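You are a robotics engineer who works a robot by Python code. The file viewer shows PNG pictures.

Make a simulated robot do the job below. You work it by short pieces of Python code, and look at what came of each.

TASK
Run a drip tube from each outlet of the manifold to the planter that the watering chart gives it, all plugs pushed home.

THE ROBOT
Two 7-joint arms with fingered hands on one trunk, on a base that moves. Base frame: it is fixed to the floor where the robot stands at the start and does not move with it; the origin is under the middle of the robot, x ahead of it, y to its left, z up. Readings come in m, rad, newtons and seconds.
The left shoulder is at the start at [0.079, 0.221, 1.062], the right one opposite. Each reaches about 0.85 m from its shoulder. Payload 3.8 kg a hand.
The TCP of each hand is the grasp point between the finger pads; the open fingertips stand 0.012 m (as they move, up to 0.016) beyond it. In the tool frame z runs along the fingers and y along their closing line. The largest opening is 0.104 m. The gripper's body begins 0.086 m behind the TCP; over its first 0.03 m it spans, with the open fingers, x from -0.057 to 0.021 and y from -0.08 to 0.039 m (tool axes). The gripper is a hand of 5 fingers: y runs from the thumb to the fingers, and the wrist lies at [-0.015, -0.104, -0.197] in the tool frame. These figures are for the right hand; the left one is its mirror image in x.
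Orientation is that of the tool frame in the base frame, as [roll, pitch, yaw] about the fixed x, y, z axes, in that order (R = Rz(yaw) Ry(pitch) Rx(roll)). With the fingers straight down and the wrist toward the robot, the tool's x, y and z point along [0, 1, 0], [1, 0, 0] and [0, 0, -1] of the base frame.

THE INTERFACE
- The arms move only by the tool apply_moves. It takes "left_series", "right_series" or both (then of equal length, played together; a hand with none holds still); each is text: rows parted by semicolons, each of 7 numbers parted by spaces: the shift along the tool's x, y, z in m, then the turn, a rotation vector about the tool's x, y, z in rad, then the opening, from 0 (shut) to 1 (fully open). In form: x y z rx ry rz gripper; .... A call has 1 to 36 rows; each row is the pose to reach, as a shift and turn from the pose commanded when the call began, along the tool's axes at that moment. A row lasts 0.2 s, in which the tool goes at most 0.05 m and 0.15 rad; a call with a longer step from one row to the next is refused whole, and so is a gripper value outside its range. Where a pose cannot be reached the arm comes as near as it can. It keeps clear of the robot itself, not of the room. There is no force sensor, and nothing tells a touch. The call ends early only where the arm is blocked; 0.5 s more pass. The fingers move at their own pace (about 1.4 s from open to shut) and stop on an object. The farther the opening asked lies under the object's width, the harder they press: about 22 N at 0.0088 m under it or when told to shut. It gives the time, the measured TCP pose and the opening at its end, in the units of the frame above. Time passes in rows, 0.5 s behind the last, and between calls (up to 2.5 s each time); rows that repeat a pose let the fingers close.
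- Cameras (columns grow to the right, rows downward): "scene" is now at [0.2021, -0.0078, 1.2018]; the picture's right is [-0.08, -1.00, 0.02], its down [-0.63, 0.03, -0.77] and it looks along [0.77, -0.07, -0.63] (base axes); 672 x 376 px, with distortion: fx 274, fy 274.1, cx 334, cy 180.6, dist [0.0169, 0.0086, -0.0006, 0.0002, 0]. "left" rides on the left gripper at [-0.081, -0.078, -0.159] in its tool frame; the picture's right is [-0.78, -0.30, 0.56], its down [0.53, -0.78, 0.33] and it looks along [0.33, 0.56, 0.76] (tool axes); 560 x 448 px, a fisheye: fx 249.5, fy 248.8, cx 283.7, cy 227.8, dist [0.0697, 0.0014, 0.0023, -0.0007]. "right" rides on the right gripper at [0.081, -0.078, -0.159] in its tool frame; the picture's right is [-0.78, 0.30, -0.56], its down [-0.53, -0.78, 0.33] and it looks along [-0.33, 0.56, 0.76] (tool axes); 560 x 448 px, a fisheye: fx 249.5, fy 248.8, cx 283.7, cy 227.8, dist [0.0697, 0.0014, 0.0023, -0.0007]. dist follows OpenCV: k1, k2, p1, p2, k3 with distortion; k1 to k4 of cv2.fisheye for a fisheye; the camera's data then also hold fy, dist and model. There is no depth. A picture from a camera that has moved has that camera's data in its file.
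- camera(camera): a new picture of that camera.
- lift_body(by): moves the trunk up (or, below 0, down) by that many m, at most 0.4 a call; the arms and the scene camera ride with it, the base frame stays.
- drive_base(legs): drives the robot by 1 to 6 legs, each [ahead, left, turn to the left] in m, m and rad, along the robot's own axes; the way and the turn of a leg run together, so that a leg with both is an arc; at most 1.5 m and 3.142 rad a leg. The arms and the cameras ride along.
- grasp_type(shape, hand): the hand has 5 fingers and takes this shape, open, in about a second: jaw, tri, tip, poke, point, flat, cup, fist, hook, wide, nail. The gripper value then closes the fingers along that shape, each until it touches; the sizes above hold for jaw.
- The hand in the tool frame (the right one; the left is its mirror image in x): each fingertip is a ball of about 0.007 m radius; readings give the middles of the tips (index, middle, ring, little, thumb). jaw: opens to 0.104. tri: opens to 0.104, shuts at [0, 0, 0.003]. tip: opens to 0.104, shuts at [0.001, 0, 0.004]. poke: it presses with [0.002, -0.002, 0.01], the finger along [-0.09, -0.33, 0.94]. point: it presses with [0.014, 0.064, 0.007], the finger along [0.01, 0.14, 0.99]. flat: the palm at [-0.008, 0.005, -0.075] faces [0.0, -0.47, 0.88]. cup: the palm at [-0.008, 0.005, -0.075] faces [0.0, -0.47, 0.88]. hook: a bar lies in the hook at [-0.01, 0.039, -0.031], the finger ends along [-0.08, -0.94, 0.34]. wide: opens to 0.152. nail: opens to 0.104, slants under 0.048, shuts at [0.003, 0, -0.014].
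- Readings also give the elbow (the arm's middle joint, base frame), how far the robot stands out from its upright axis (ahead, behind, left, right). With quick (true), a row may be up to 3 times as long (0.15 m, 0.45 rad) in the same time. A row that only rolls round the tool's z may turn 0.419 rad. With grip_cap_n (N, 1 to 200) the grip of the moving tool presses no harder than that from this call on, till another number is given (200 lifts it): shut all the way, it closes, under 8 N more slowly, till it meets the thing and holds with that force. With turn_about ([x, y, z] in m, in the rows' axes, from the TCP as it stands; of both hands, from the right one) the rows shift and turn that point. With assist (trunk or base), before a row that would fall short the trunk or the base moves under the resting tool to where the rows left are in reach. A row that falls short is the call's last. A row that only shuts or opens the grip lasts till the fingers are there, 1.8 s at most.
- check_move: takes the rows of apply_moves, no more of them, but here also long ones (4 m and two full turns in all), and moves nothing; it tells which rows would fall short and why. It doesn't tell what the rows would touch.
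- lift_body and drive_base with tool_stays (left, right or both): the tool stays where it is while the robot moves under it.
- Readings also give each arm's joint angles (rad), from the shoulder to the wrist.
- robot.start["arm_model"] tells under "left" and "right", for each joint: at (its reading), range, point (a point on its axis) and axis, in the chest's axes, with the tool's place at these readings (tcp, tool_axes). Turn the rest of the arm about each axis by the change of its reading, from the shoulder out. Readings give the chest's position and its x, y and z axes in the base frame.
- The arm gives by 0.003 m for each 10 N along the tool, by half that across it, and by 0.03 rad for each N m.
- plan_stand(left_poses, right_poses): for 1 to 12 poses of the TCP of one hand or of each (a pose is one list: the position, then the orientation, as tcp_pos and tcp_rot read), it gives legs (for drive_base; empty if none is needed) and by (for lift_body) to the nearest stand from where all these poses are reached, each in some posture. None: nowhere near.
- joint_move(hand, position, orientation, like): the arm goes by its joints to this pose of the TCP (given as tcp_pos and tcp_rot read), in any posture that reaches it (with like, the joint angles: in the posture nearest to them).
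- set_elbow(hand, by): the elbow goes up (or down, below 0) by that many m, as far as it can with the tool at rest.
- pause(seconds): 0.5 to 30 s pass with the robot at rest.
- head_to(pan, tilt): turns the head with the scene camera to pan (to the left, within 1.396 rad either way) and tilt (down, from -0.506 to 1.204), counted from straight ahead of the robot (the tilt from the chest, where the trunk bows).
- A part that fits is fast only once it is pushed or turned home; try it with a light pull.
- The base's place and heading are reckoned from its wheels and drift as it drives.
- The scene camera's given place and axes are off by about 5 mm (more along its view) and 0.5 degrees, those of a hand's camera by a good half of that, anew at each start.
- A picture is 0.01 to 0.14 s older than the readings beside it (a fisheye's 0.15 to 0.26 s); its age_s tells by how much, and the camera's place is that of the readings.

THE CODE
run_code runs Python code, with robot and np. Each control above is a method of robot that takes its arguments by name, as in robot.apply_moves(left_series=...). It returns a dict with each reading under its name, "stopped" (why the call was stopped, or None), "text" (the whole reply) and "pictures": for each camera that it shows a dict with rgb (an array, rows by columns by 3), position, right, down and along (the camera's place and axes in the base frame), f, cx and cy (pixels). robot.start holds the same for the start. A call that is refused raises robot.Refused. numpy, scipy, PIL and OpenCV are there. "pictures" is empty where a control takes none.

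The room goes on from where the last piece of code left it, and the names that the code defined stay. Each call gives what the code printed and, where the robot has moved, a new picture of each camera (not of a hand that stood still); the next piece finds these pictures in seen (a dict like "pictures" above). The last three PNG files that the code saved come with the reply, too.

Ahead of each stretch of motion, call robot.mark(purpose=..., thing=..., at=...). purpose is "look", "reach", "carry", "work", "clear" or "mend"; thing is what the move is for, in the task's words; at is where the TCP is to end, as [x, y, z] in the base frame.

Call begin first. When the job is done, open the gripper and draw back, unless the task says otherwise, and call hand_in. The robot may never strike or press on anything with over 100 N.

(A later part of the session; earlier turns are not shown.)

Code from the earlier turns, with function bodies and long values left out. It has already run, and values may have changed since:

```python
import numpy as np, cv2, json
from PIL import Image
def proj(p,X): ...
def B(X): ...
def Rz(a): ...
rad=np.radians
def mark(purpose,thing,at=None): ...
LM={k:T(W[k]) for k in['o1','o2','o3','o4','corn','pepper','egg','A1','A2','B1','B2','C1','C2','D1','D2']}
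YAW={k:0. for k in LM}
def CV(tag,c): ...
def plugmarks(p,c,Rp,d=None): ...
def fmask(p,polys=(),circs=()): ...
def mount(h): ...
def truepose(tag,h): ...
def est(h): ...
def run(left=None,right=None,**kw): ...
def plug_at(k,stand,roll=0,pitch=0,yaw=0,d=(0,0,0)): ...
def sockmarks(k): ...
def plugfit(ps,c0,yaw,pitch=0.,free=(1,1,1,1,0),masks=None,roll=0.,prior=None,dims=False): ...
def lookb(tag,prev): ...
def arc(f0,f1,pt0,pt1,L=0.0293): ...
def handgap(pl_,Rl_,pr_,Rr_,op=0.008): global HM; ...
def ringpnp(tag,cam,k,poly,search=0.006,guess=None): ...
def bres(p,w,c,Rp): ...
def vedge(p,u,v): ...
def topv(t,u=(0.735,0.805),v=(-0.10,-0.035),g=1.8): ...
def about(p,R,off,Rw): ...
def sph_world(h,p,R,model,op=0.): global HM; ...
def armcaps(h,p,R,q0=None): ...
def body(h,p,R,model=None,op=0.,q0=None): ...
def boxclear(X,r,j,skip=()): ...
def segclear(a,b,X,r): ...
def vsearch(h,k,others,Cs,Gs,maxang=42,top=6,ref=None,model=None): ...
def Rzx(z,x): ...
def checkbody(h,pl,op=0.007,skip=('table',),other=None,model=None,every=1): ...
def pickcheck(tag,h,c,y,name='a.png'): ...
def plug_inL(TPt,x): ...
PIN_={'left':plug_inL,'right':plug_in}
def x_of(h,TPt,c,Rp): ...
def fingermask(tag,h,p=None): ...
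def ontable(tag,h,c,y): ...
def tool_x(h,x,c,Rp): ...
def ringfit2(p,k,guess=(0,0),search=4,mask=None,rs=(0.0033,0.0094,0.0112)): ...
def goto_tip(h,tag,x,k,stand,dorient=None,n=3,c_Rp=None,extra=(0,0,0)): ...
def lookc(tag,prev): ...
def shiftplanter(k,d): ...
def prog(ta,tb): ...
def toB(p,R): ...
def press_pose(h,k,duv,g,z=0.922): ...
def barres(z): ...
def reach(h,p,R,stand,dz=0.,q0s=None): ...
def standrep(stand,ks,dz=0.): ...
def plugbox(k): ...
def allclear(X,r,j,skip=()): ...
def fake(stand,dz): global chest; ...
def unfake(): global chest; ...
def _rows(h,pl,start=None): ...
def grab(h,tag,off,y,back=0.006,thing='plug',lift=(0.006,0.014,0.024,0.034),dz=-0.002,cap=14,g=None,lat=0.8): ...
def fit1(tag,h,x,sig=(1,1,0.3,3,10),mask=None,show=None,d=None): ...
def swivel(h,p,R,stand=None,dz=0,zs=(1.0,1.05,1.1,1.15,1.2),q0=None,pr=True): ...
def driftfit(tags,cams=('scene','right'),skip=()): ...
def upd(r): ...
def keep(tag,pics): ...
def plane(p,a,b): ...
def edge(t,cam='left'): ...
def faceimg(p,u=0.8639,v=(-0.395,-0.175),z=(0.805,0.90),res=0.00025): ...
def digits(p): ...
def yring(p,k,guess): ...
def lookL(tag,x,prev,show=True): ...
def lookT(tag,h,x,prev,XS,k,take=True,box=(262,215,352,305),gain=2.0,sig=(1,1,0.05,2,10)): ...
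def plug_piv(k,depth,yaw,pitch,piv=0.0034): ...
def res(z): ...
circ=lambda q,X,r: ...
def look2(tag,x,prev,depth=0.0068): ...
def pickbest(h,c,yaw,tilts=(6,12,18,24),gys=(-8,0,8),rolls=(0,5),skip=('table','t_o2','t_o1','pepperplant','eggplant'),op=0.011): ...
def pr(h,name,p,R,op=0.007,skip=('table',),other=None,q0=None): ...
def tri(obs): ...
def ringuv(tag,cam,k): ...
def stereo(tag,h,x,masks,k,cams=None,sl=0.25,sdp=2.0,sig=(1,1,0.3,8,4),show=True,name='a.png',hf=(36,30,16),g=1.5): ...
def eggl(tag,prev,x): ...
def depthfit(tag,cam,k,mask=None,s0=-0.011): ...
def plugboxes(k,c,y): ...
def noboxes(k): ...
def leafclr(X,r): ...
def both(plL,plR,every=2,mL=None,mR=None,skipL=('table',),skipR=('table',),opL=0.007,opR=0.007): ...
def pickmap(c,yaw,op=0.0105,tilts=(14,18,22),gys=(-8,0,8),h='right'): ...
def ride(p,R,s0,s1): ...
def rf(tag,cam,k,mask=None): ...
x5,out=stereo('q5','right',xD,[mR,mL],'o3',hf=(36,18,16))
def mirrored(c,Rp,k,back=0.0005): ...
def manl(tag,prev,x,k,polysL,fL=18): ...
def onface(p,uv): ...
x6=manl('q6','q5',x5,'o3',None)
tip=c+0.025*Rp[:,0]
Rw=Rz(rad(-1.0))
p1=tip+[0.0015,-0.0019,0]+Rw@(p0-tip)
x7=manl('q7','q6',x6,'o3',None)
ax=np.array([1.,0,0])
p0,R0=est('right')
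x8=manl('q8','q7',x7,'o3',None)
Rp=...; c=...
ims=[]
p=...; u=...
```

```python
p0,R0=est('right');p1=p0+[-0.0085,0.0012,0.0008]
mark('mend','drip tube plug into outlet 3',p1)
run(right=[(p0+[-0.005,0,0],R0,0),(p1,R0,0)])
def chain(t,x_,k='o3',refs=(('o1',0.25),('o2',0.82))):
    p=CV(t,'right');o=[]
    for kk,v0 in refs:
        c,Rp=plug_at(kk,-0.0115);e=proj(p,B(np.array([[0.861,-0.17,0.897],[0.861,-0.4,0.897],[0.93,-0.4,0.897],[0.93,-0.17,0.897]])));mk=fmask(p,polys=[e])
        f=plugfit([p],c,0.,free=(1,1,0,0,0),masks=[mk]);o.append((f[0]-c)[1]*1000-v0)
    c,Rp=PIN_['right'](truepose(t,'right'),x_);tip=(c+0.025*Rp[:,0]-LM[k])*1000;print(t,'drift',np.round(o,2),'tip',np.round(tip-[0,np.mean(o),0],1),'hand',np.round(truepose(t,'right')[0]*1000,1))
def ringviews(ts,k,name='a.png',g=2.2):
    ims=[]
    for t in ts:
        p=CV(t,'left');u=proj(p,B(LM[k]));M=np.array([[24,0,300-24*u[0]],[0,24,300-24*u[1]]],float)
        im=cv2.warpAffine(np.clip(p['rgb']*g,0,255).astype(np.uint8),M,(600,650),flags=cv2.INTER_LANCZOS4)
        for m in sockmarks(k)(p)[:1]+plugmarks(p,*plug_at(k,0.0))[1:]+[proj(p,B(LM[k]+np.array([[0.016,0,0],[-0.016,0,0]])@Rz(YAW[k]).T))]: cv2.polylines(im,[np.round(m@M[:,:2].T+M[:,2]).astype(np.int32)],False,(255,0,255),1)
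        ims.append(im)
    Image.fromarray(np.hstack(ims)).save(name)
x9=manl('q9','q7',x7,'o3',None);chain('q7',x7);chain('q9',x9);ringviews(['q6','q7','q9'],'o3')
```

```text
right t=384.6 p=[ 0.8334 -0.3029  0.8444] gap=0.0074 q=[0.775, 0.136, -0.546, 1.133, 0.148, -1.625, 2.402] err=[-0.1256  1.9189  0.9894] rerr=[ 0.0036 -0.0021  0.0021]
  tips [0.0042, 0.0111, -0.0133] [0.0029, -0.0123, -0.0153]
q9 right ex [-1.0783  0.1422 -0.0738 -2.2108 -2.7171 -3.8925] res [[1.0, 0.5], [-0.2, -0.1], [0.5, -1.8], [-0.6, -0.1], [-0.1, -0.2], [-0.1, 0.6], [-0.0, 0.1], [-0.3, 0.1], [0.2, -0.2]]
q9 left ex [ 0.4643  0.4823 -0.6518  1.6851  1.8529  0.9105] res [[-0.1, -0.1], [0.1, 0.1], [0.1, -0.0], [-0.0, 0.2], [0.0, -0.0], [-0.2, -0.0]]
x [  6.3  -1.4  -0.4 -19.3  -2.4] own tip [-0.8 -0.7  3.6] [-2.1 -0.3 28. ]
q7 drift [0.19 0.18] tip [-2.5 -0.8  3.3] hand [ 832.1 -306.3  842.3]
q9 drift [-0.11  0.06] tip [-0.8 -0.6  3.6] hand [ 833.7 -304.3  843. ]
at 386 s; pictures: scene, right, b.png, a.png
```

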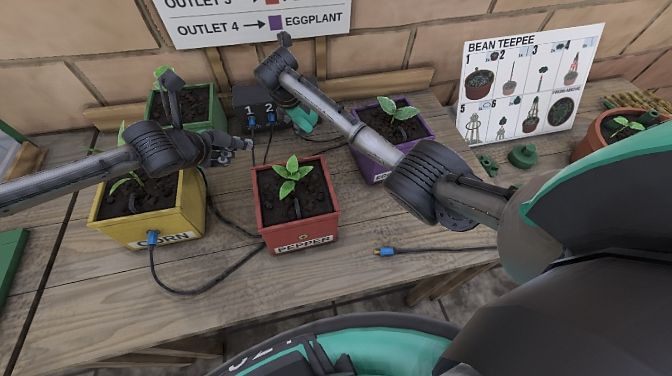

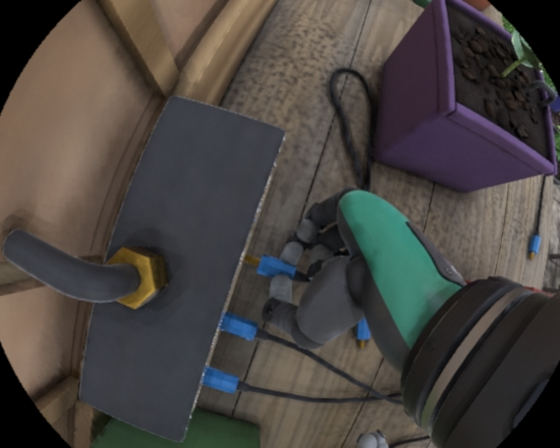

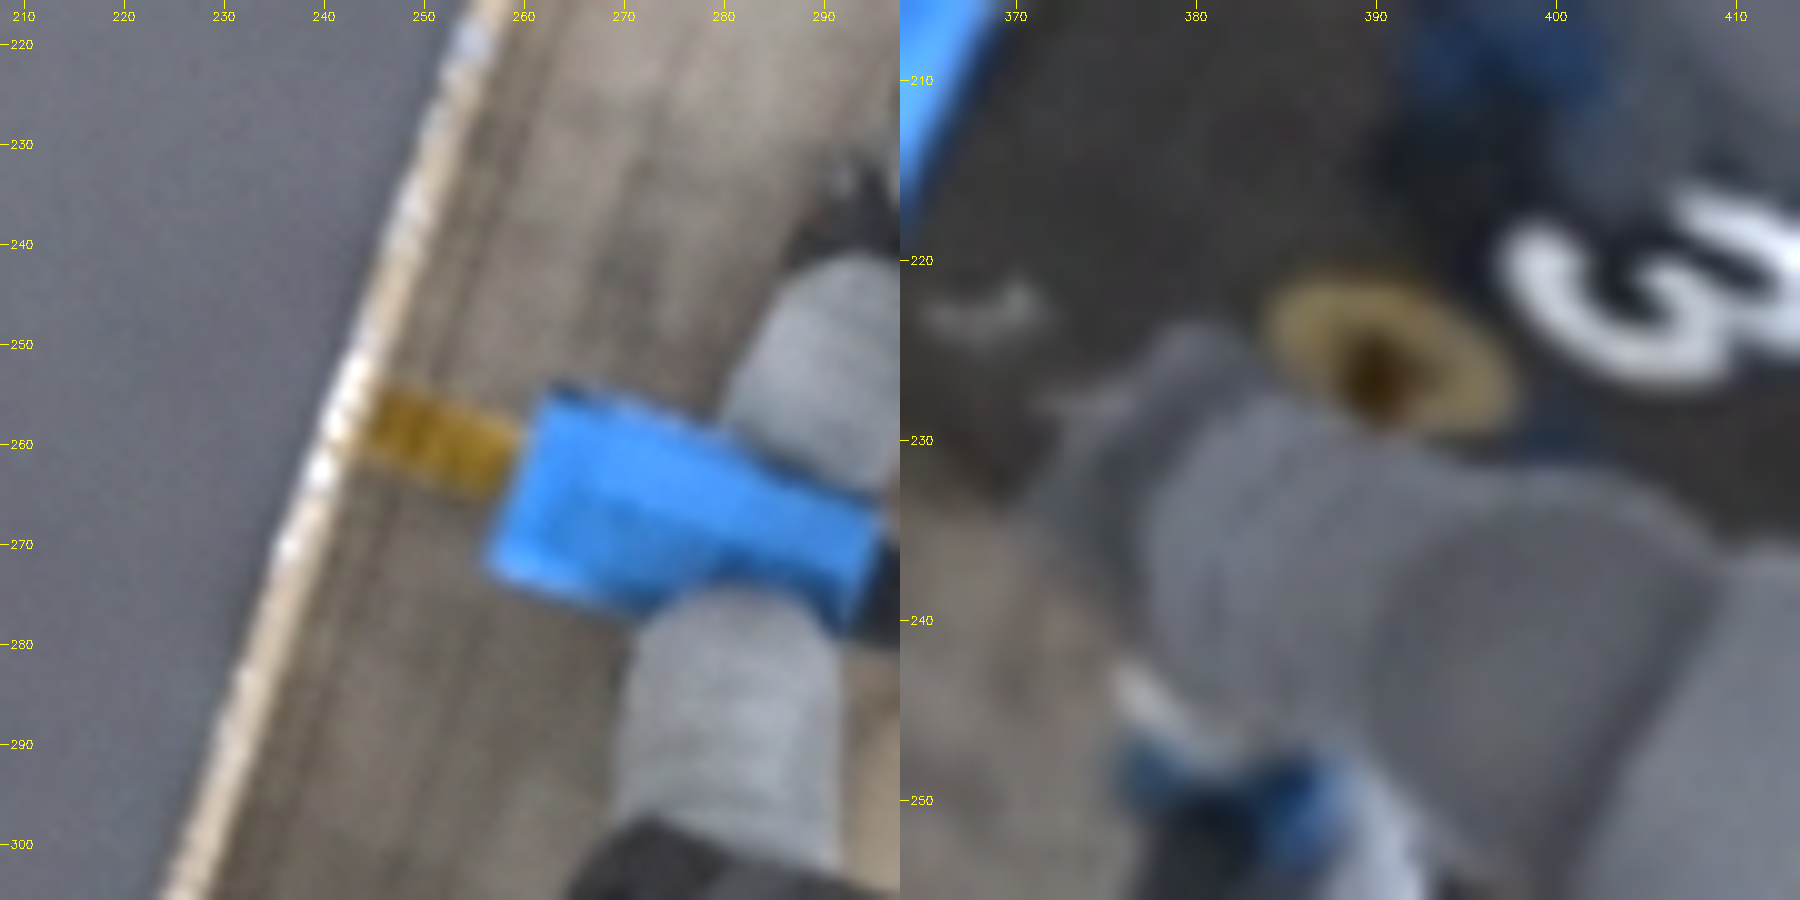

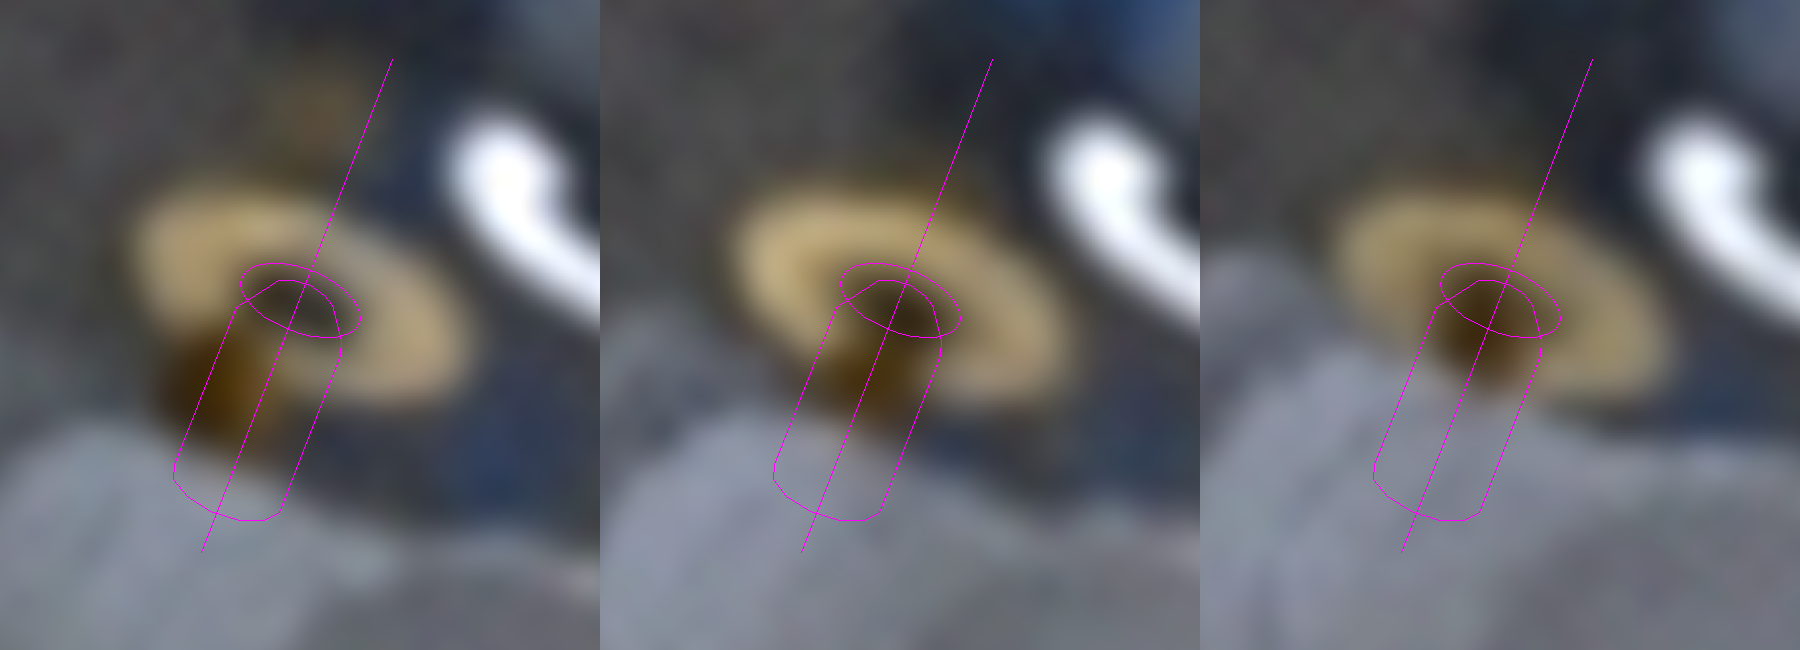

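```python
p0,R0=est('right');c,Rp=PIN_['right']((p0,R0),x9);tip=c+0.025*Rp[:,0];Rw=Rz(rad(1.5));p1=tip+[-0.0006,0.0011,0.0008]+Rw@(p0-tip)
run(right=[(p1,Rw@R0,0)])
x10=manl('q10','q7',x9,'o3',None);chain('q10',x10);ringviews(['q7','q9','q10'],'o3')
```

```text
right t=388.0 p=[ 0.8333 -0.3043  0.8443] gap=0.0074 q=[0.771, 0.141, -0.548, 1.145, 0.155, -1.623, 2.379] err=[0.4397 0.2006 0.0894] rerr=[ 0.002  -0.0006  0.0023]
  tips [0.0031, 0.0095, -0.0144] [0.0029, -0.0123, -0.0153]
lost [ 0.8642 -0.1799  0.897 ] 0.68
q10 right ex [-1.1578 -1.4562 -0.0841 -1.3085  0.3111 -5.6754] res [[1.4, 0.7], [-0.1, 0.0], [-0.3, -0.2], [-0.0, -0.1], [-0.0, -0.1], [0.1, -0.3], [-0.2, 0.4], [-0.0, -0.3]]
q10 left ex [ 0.321   0.4414 -0.7837  1.9601  1.5277  0.5095] res [[0.0, -0.1], [-0.1, -0.1], [0.0, -0.0], [-0.1, 0.3], [0.1, -0.1], [0.0, 0.1]]
x [  6.   -1.2  -0.4 -20.3  -4.3] own tip [-1.9  1.7  4.3] [ 1.4 -0.3 28.1]
q10 drift [0.22 0.17] tip [-1.9  1.5  4.3] hand [ 832.7 -303.7  843.8]
at 389 s; pictures: scene, b.png, a.png
```

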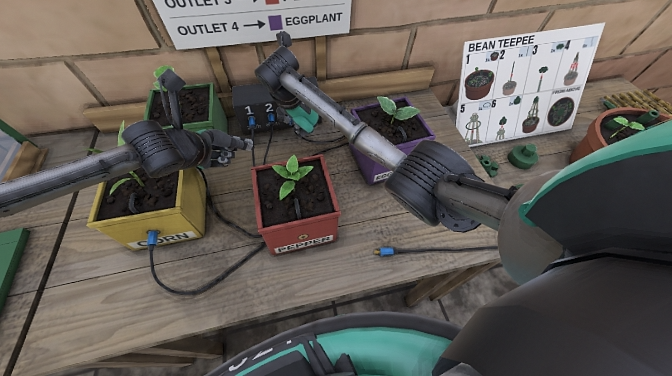

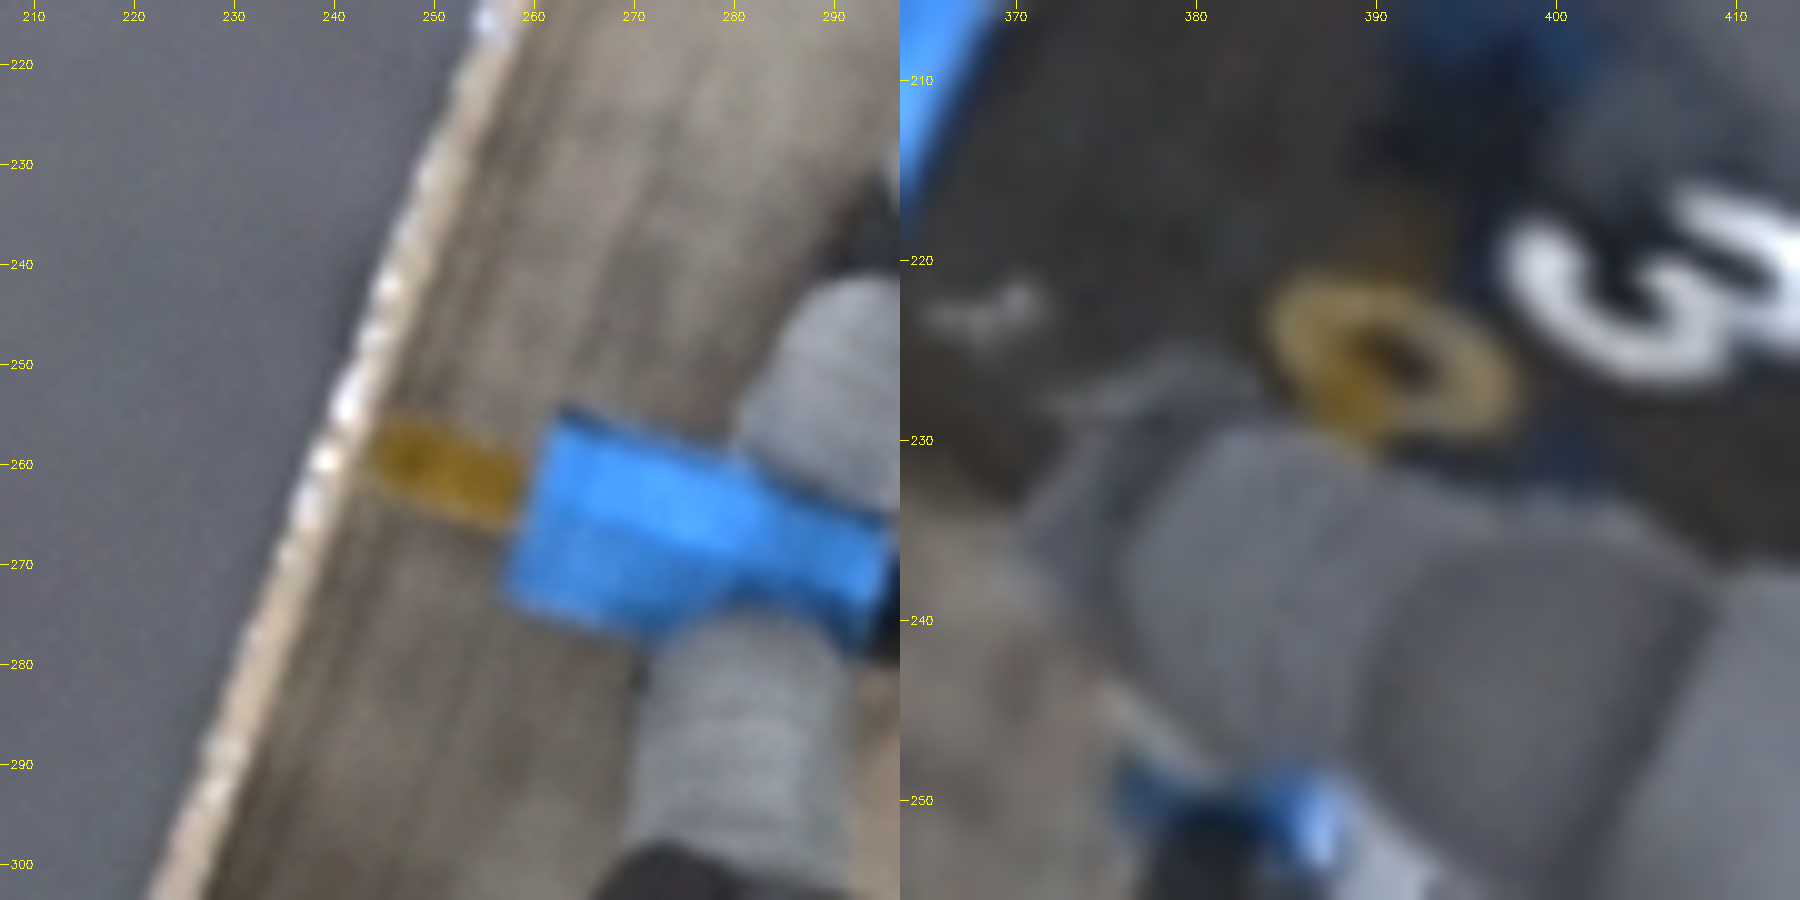

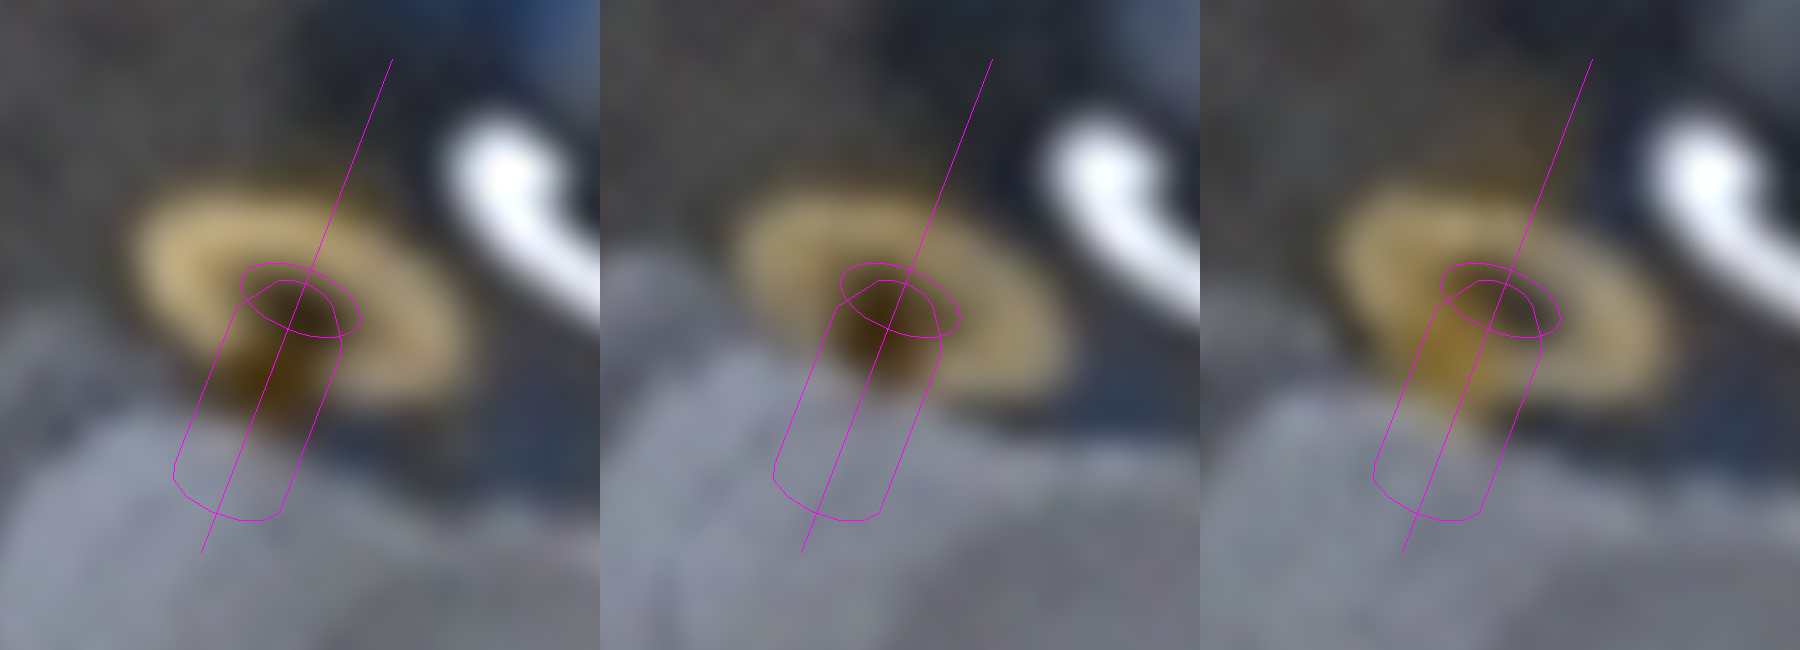

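```python
p0,R0=est('right')
mark('work','drip tube plug into outlet 3',p0+ax*0.009)
run(right=[(p0+np.array(d)*1e-3,R0,0) for d in((0.5,-0.8,0.1),(2,-0.9,0.1),(3.5,-0.9,0.1),(6,-1.0,0.1),(8.5,-1.0,0.1))])
x11=manl('q11','q8',x10,'o3',None);chain('q11',x11);ringviews(['q8','q10','q11'],'o3')
```

```text
right t=390.6 p=[ 0.8381 -0.3053  0.8433] gap=0.0082 q=[0.791, 0.134, -0.545, 1.101, 0.157, -1.606, 2.368] err=[-3.2708  0.161  -1.0106] rerr=[0.0015 0.0016 0.0021]
  tips [0.0031, 0.0095, -0.0144] [0.0021, -0.0136, -0.0149]
q11 right ex [-0.2783 -1.0125 -1.6667  0.6247  1.486  -4.65  ] res [[-0.3, -0.2], [0.4, -0.3], [2.0, -2.8], [-0.4, 0.1], [-0.2, 0.3], [-0.2, 0.3], [-0.3, 1.2], [-0.0, 0.2], [0.5, -0.1]]
q11 left ex [ 1.1791  1.378  -1.1544  1.2956  1.926   0.7124] res [[-0.1, 0.0], [-0.2, -0.0], [0.1, 0.0], [0.2, 0.0], [0.0, -0.0], [-0.0, -0.1]]
x [  4.   -0.5  -0.2 -19.5 -10.4] own tip [0.5 1.8 4.8] [ 6.3 -3.7 27.9]
q11 drift [0.48 0.42] tip [0.5 1.4 4.8] hand [ 837.3 -305.4  843.1]
at 392 s; pictures: scene, right, b.png, a.png
```

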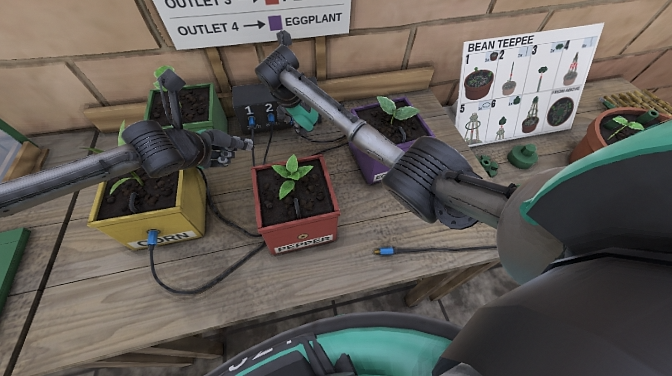

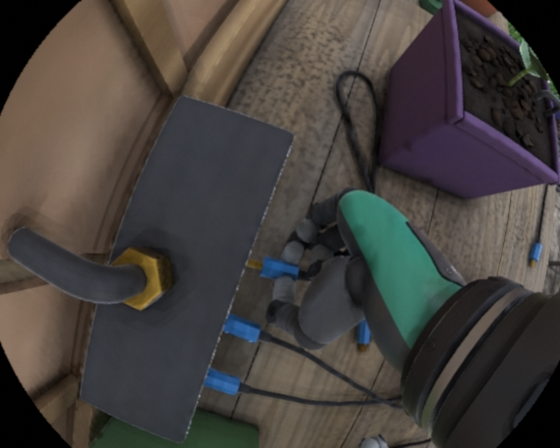

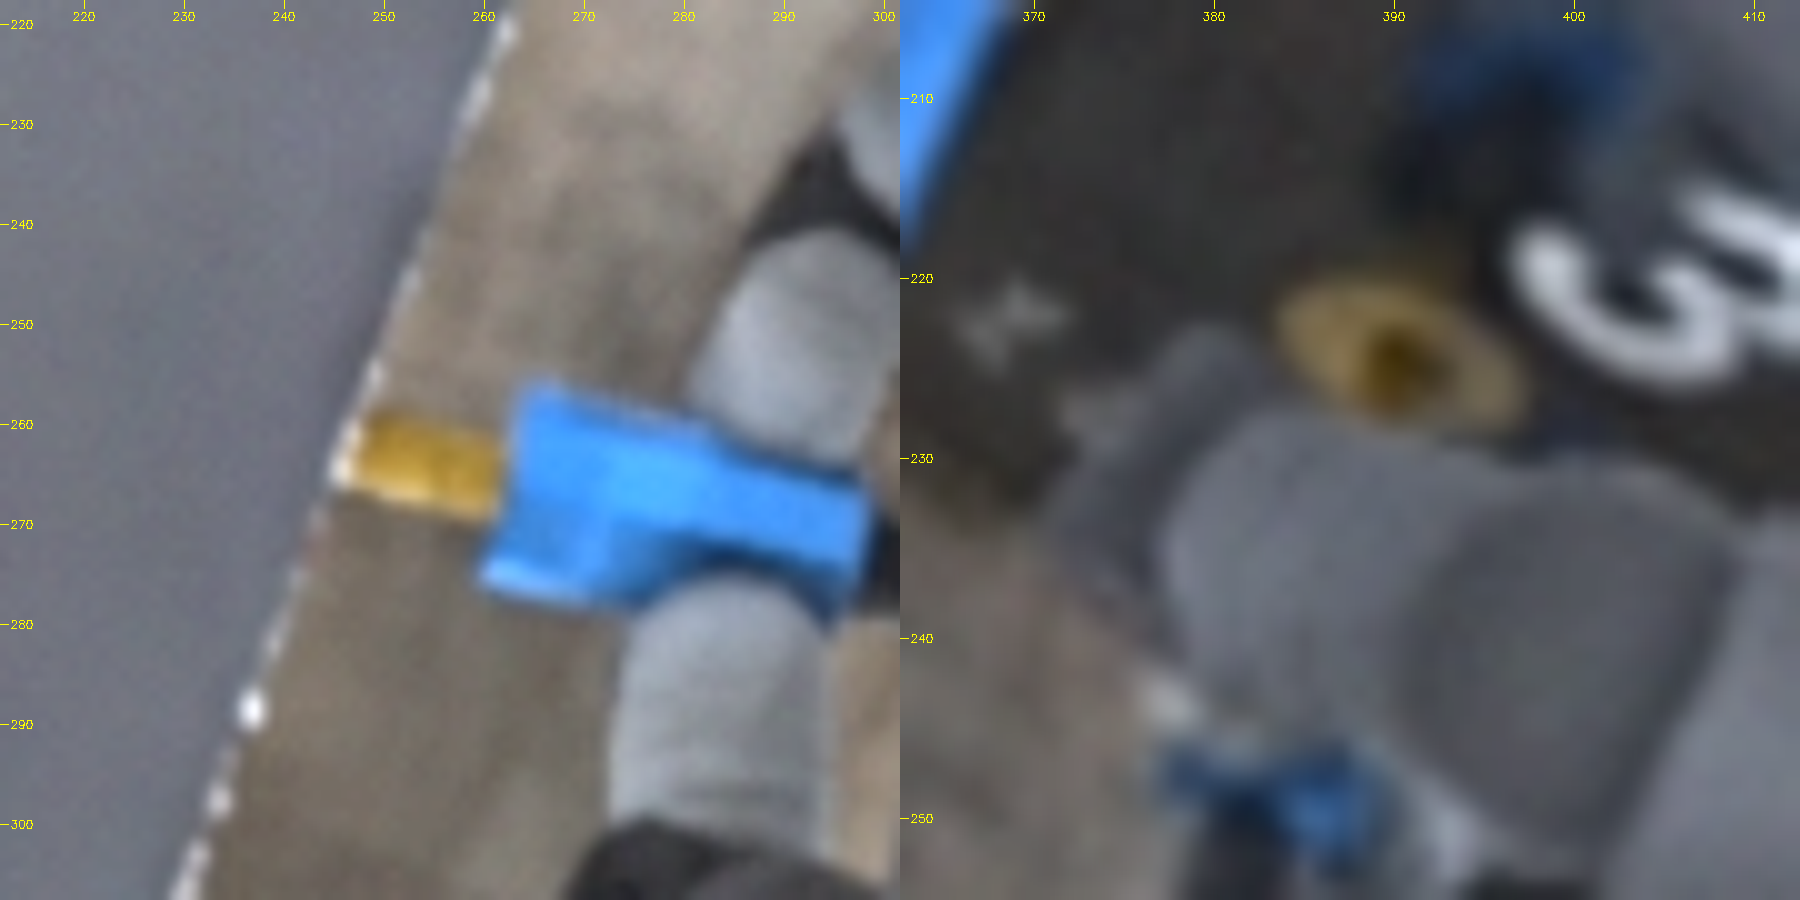

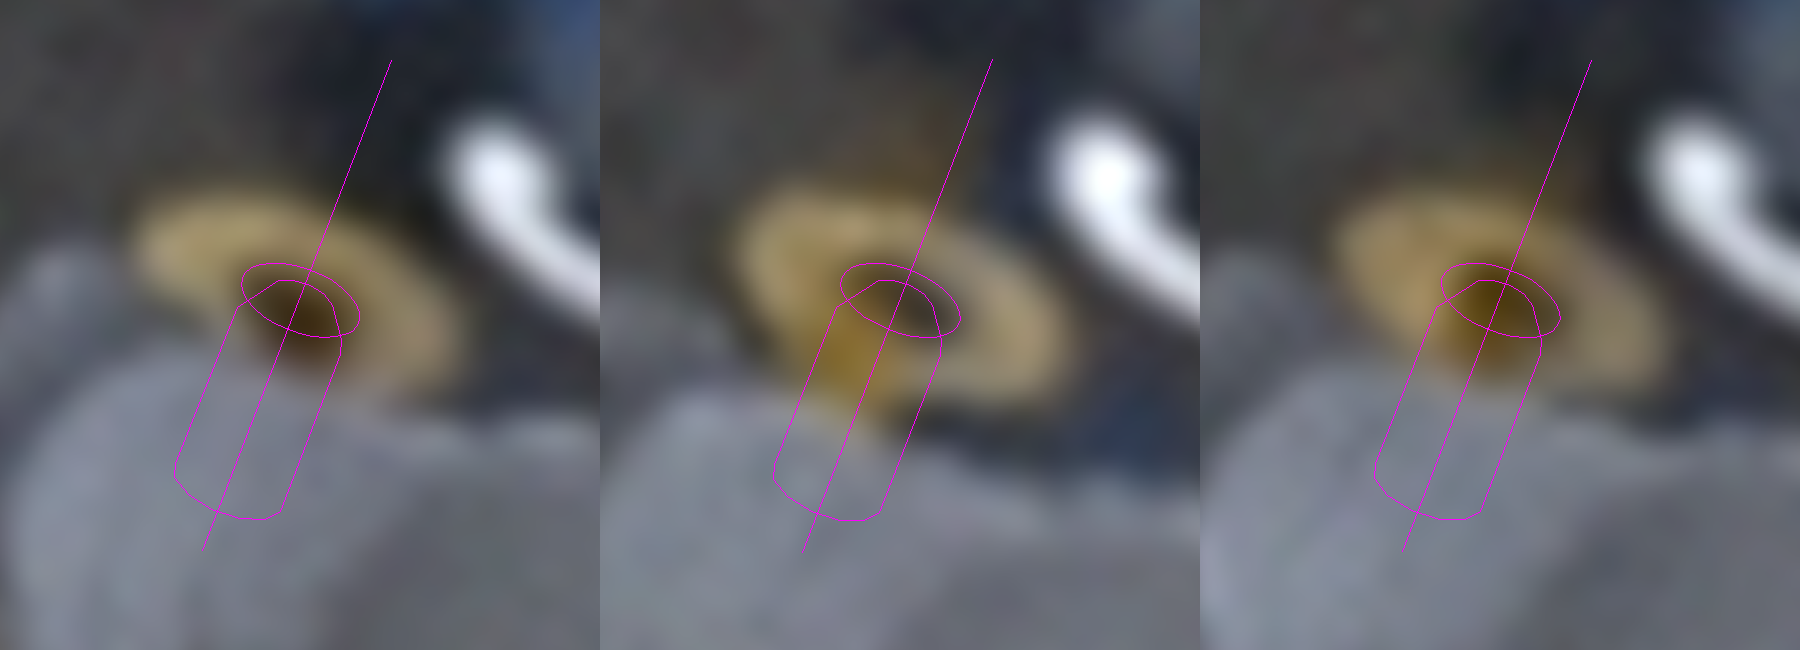

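```python
p0,R0=est('right')
mark('mend','drip tube plug into outlet 3',p0+np.array([-4,-1.1,-1.3])*1e-3)
run(right=[(p0+np.array(d)*1e-3,R0,0) for d in((-2,-0.3,-0.4),(-3.3,-0.7,-0.9),(-3.8,-1.1,-1.3))])
x12=manl('q12','q11',x11,'o3',None);chain('q12',x12);ringviews(['q8','q11','q12'],'o3')
```

```text
right t=393.0 p=[ 0.838  -0.3048  0.8432] gap=0.0083 q=[0.782, 0.138, -0.545, 1.119, 0.155, -1.607, 2.37] err=[0.429  1.7901 0.1894] rerr=[ 0.0037 -0.002   0.0039]
  tips [0.0039, 0.01, -0.0142] [0.0036, -0.013, -0.0146]
q12 right ex [-0.4006 -0.9538 -0.4656  2.0832 -0.3641 -4.453 ] res [[0.0, 0.2], [-0.1, 0.1], [-0.2, 0.4], [0.1, -0.5], [0.0, -0.2], [0.1, 0.1], [0.1, -0.3], [0.0, -0.1], [-0.1, 0.3]]
q12 left ex [ 1.3188  1.1059 -1.2242  1.4126 -0.7032  1.3443] res [[-0.1, -0.1], [-0.0, 0.0], [0.0, 0.1], [-0.1, 0.1], [0.2, -0.2], [0.0, 0.1]]
x [  5.7  -1.1  -0.1 -19.3  -3.6] own tip [ 2.3 -0.3  3.4] [ 0.3 -0.9 28.2]
q12 drift [0.49 0.36] tip [ 2.3 -0.7  3.4] hand [ 837.3 -305.   843. ]
at 394 s; pictures: scene, b.png, a.png
```

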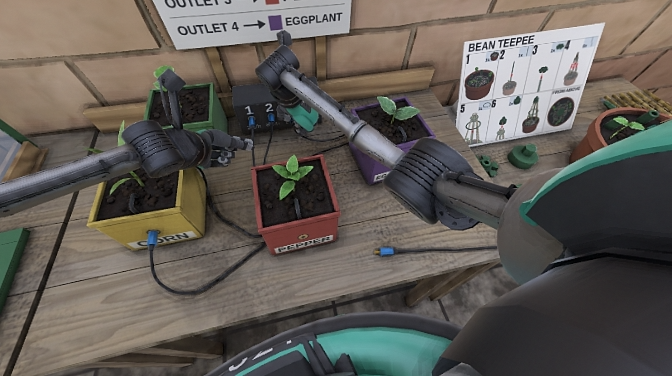

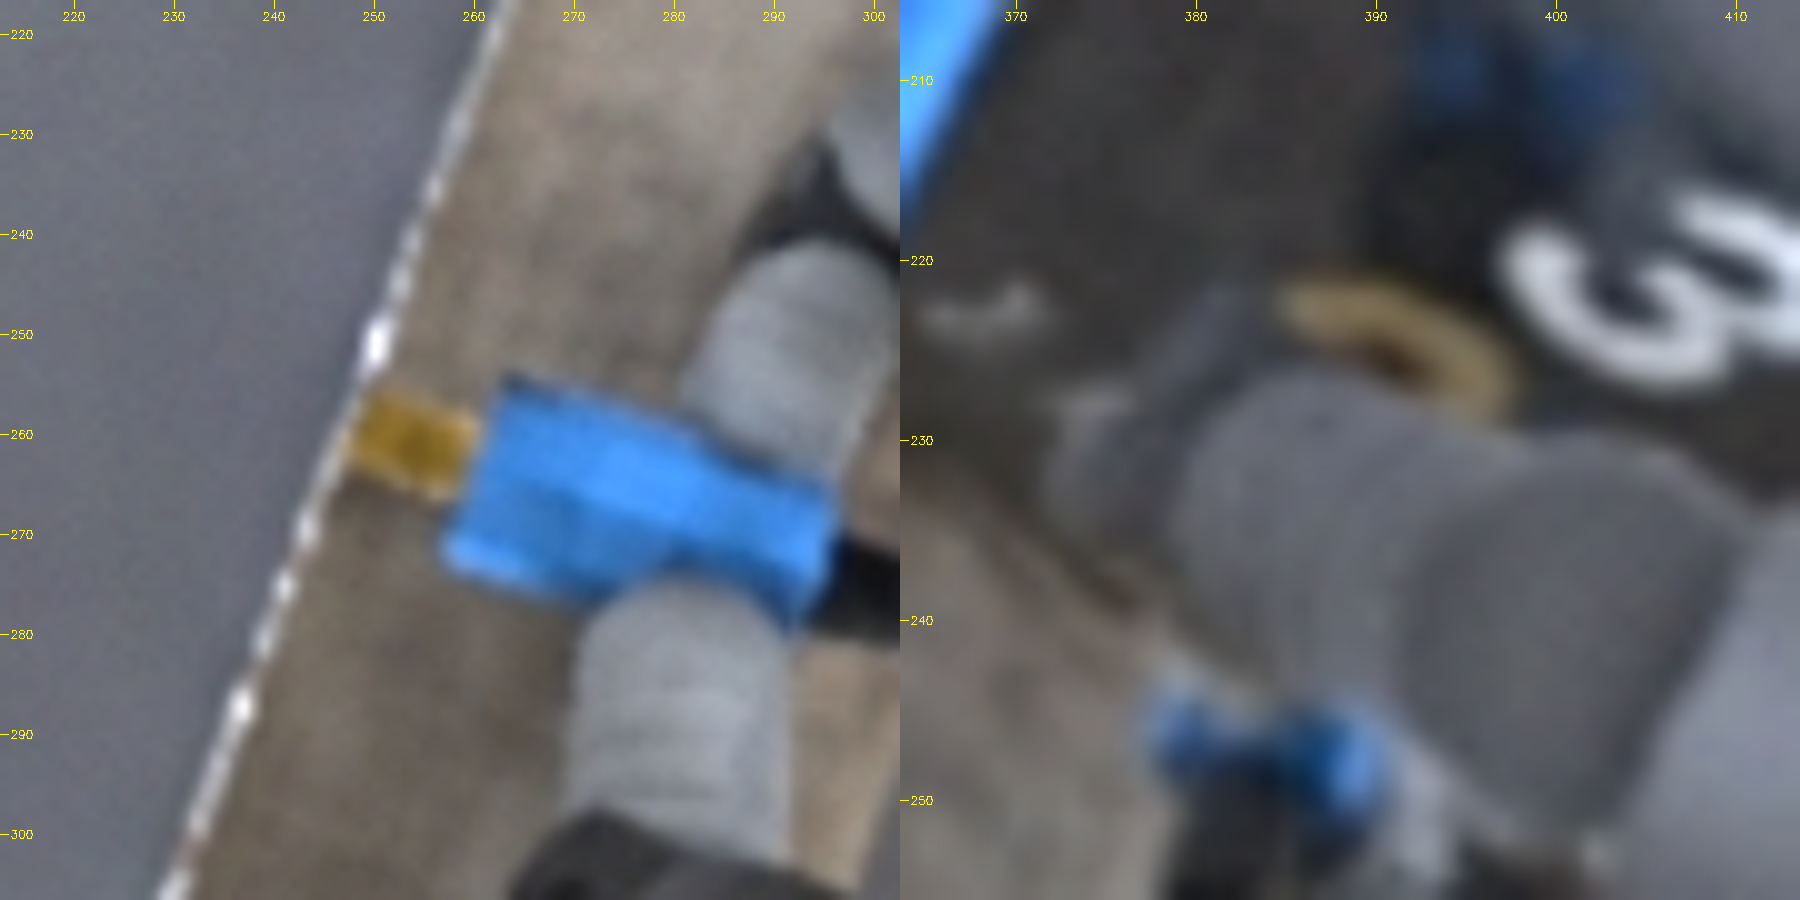

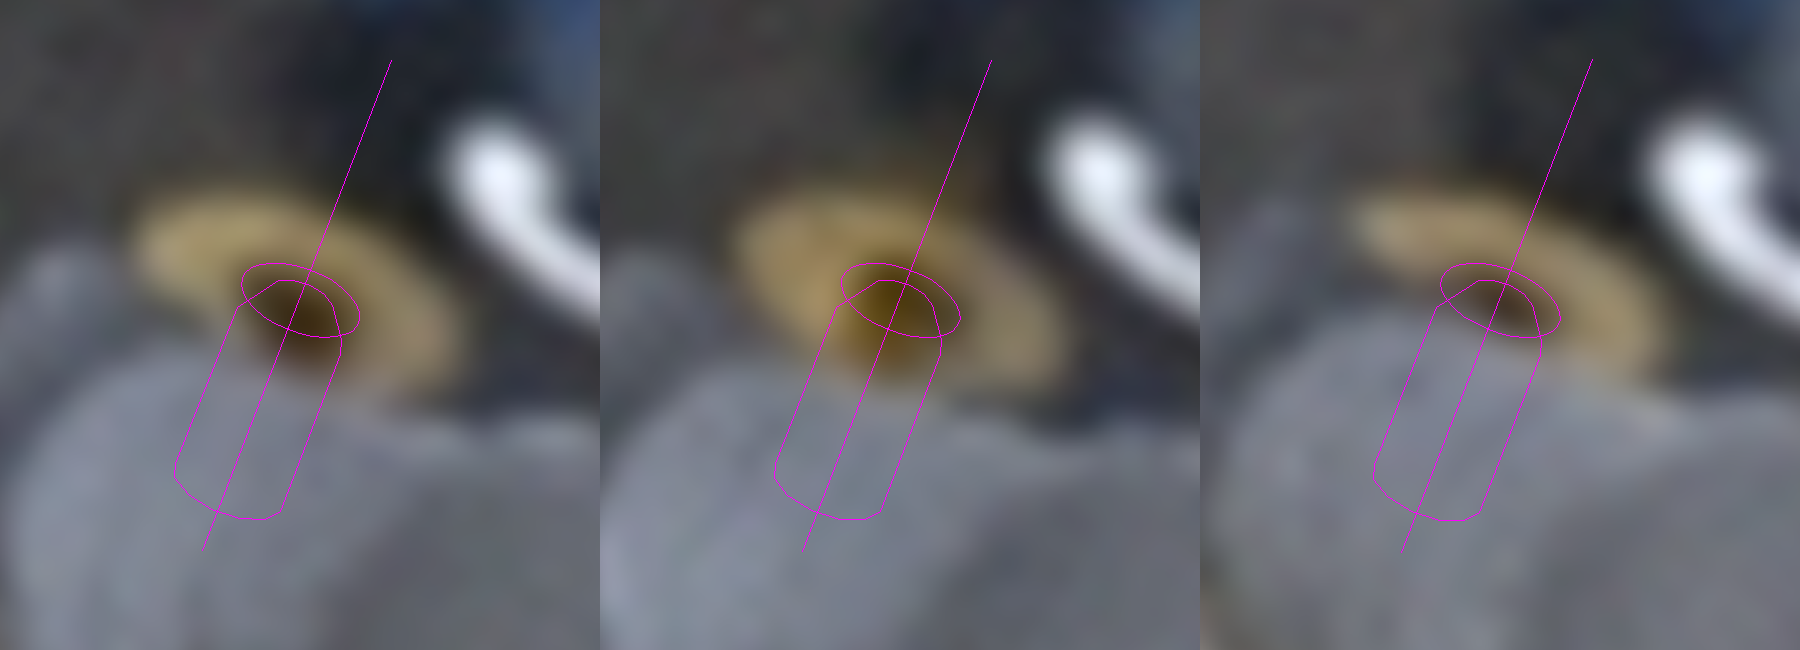

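```python
p0,R0=est('right')
mark('work','drip tube plug into outlet 3',p0+ax*0.006)
run(right=[(p0+np.array(d)*1e-3,R0,0) for d in((2,0.2,0),(4,0.4,0),(6,0.5,0))])
x13=manl('q13','q12',x12,'o3',None);chain('q13',x13)
```

```text
right t=395.2 p=[ 0.8423 -0.3049  0.8426] gap=0.0083 q=[0.801, 0.129, -0.543, 1.079, 0.155, -1.592, 2.363] err=[-1.2166  1.1508 -0.4106] rerr=[ 0.002  -0.0006  0.0033]
  tips [0.0039, 0.01, -0.0142] [0.0031, -0.0136, -0.0147]
lost [ 0.8642 -0.1799  0.897 ] 0.74
q13 right ex [-2.0775 -1.3873 -0.46    0.3567  0.9056 -5.9882] res [[0.0, -0.4], [0.4, 0.3], [0.0, 0.0], [-0.3, 0.0], [-0.1, 0.0], [-0.1, 0.0], [-0.1, -0.0], [0.2, 0.0]]
q13 left ex [ 0.1041  2.1399 -1.09    0.9162  2.4278 -0.5673] res [[-0.2, -0.0], [-0.3, -0.1], [0.1, 0.2], [0.5, -0.1], [-0.1, 0.2], [0.0, -0.2]]
x [  5.4  -0.5   0.1 -17.7  -7.1] own tip [6.2 0.  3.5] [ 2.6 -3.9 27.9]
q13 drift [0.21 0.21] tip [ 6.2 -0.2  3.5] hand [ 841.6 -305.5  841.8]
at 396 s; pictures: scene, right, b.png
```

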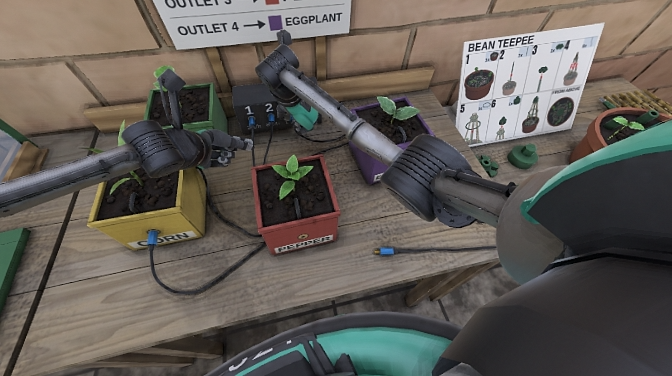

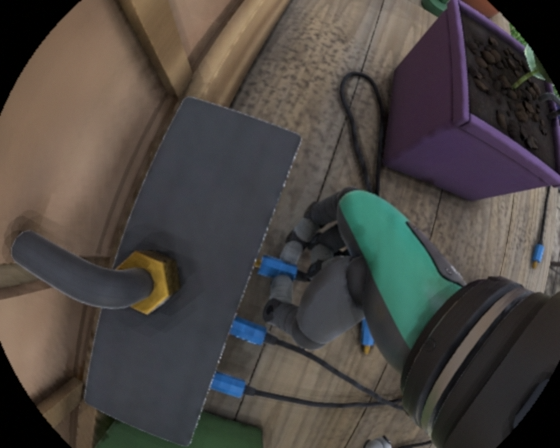

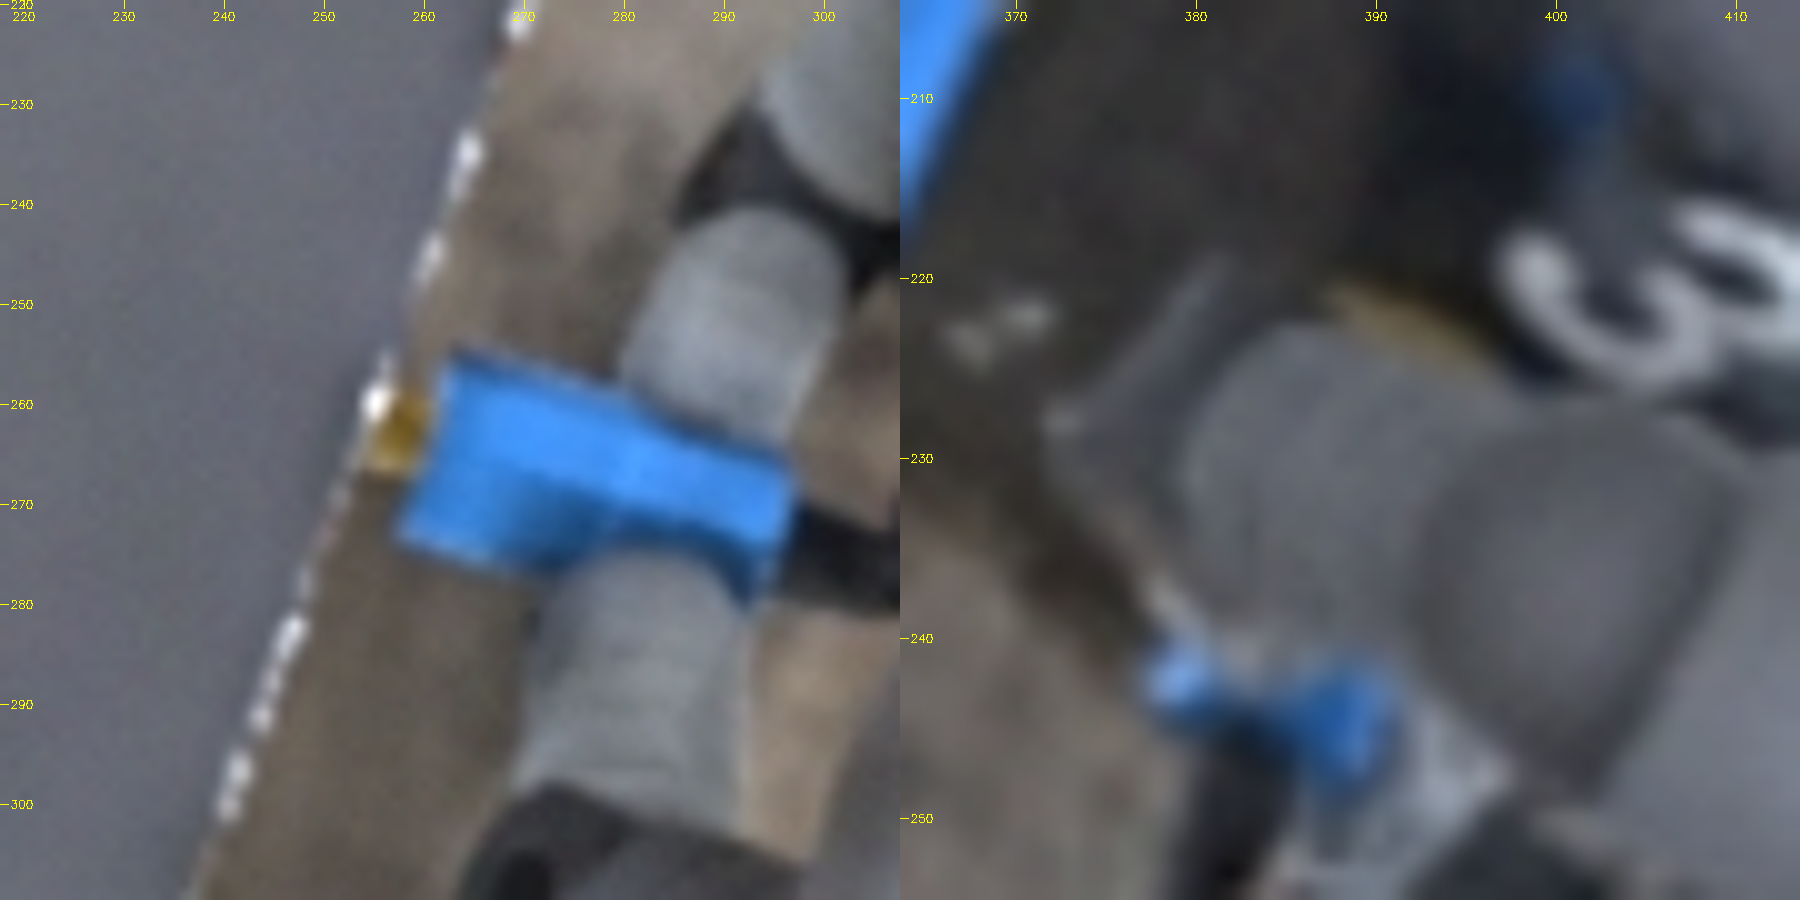

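```python
p0,R0=est('right')
run(right=[(p0+np.array(d)*1e-3,R0,0) for d in((0,0.5,0.7),(3,0.9,1.2),(6,1.1,1.4),(9,1.2,1.5),(12,1.2,1.5))],grip_cap_n=30)
x14=manl('q14','q13',x13,'o3',None);chain('q14',x14)
```

```text
right t=399.7 p=[ 0.8488 -0.3045  0.8434] gap=0.0082 q=[0.836, 0.11, -0.541, 1.011, 0.154, -1.569, 2.353] err=[-6.7074  0.4086 -1.1106] rerr=[0.0017 0.0025 0.0011]
  tips [0.0032, 0.0097, -0.0137] [0.0025, -0.0125, -0.0153]
q14 right ex [-0.9463 -1.976  -0.6131  2.4582  1.9127 -7.1678] res [[0.8, 0.6], [0.8, 0.6], [-0.7, 1.4], [-0.8, -0.2], [0.1, -0.5], [0.2, -0.4], [-0.2, -0.3], [-0.2, -0.1], [0.1, -0.1]]
lost [ 0.864  -0.3119  0.8809] 0.6
q14 left ex [ 0.631   0.5921 -0.5579  1.2039  1.4127 -0.6548] res [[-0.3, -0.1], [-0.2, 0.1], [0.0, 0.0], [1.6, -0.1], [-0.1, 0.1]]
x [  3.4   0.5   0.4   0.5 -14.5] own tip [ 9.3 -0.2 12.4] [  1.  -22.9  24.8]
q14 drift [0.55 0.34] tip [ 9.3 -0.6 12.4] hand [ 848.6 -304.1  842.4]
at 401 s; pictures: scene, right, b.png
```

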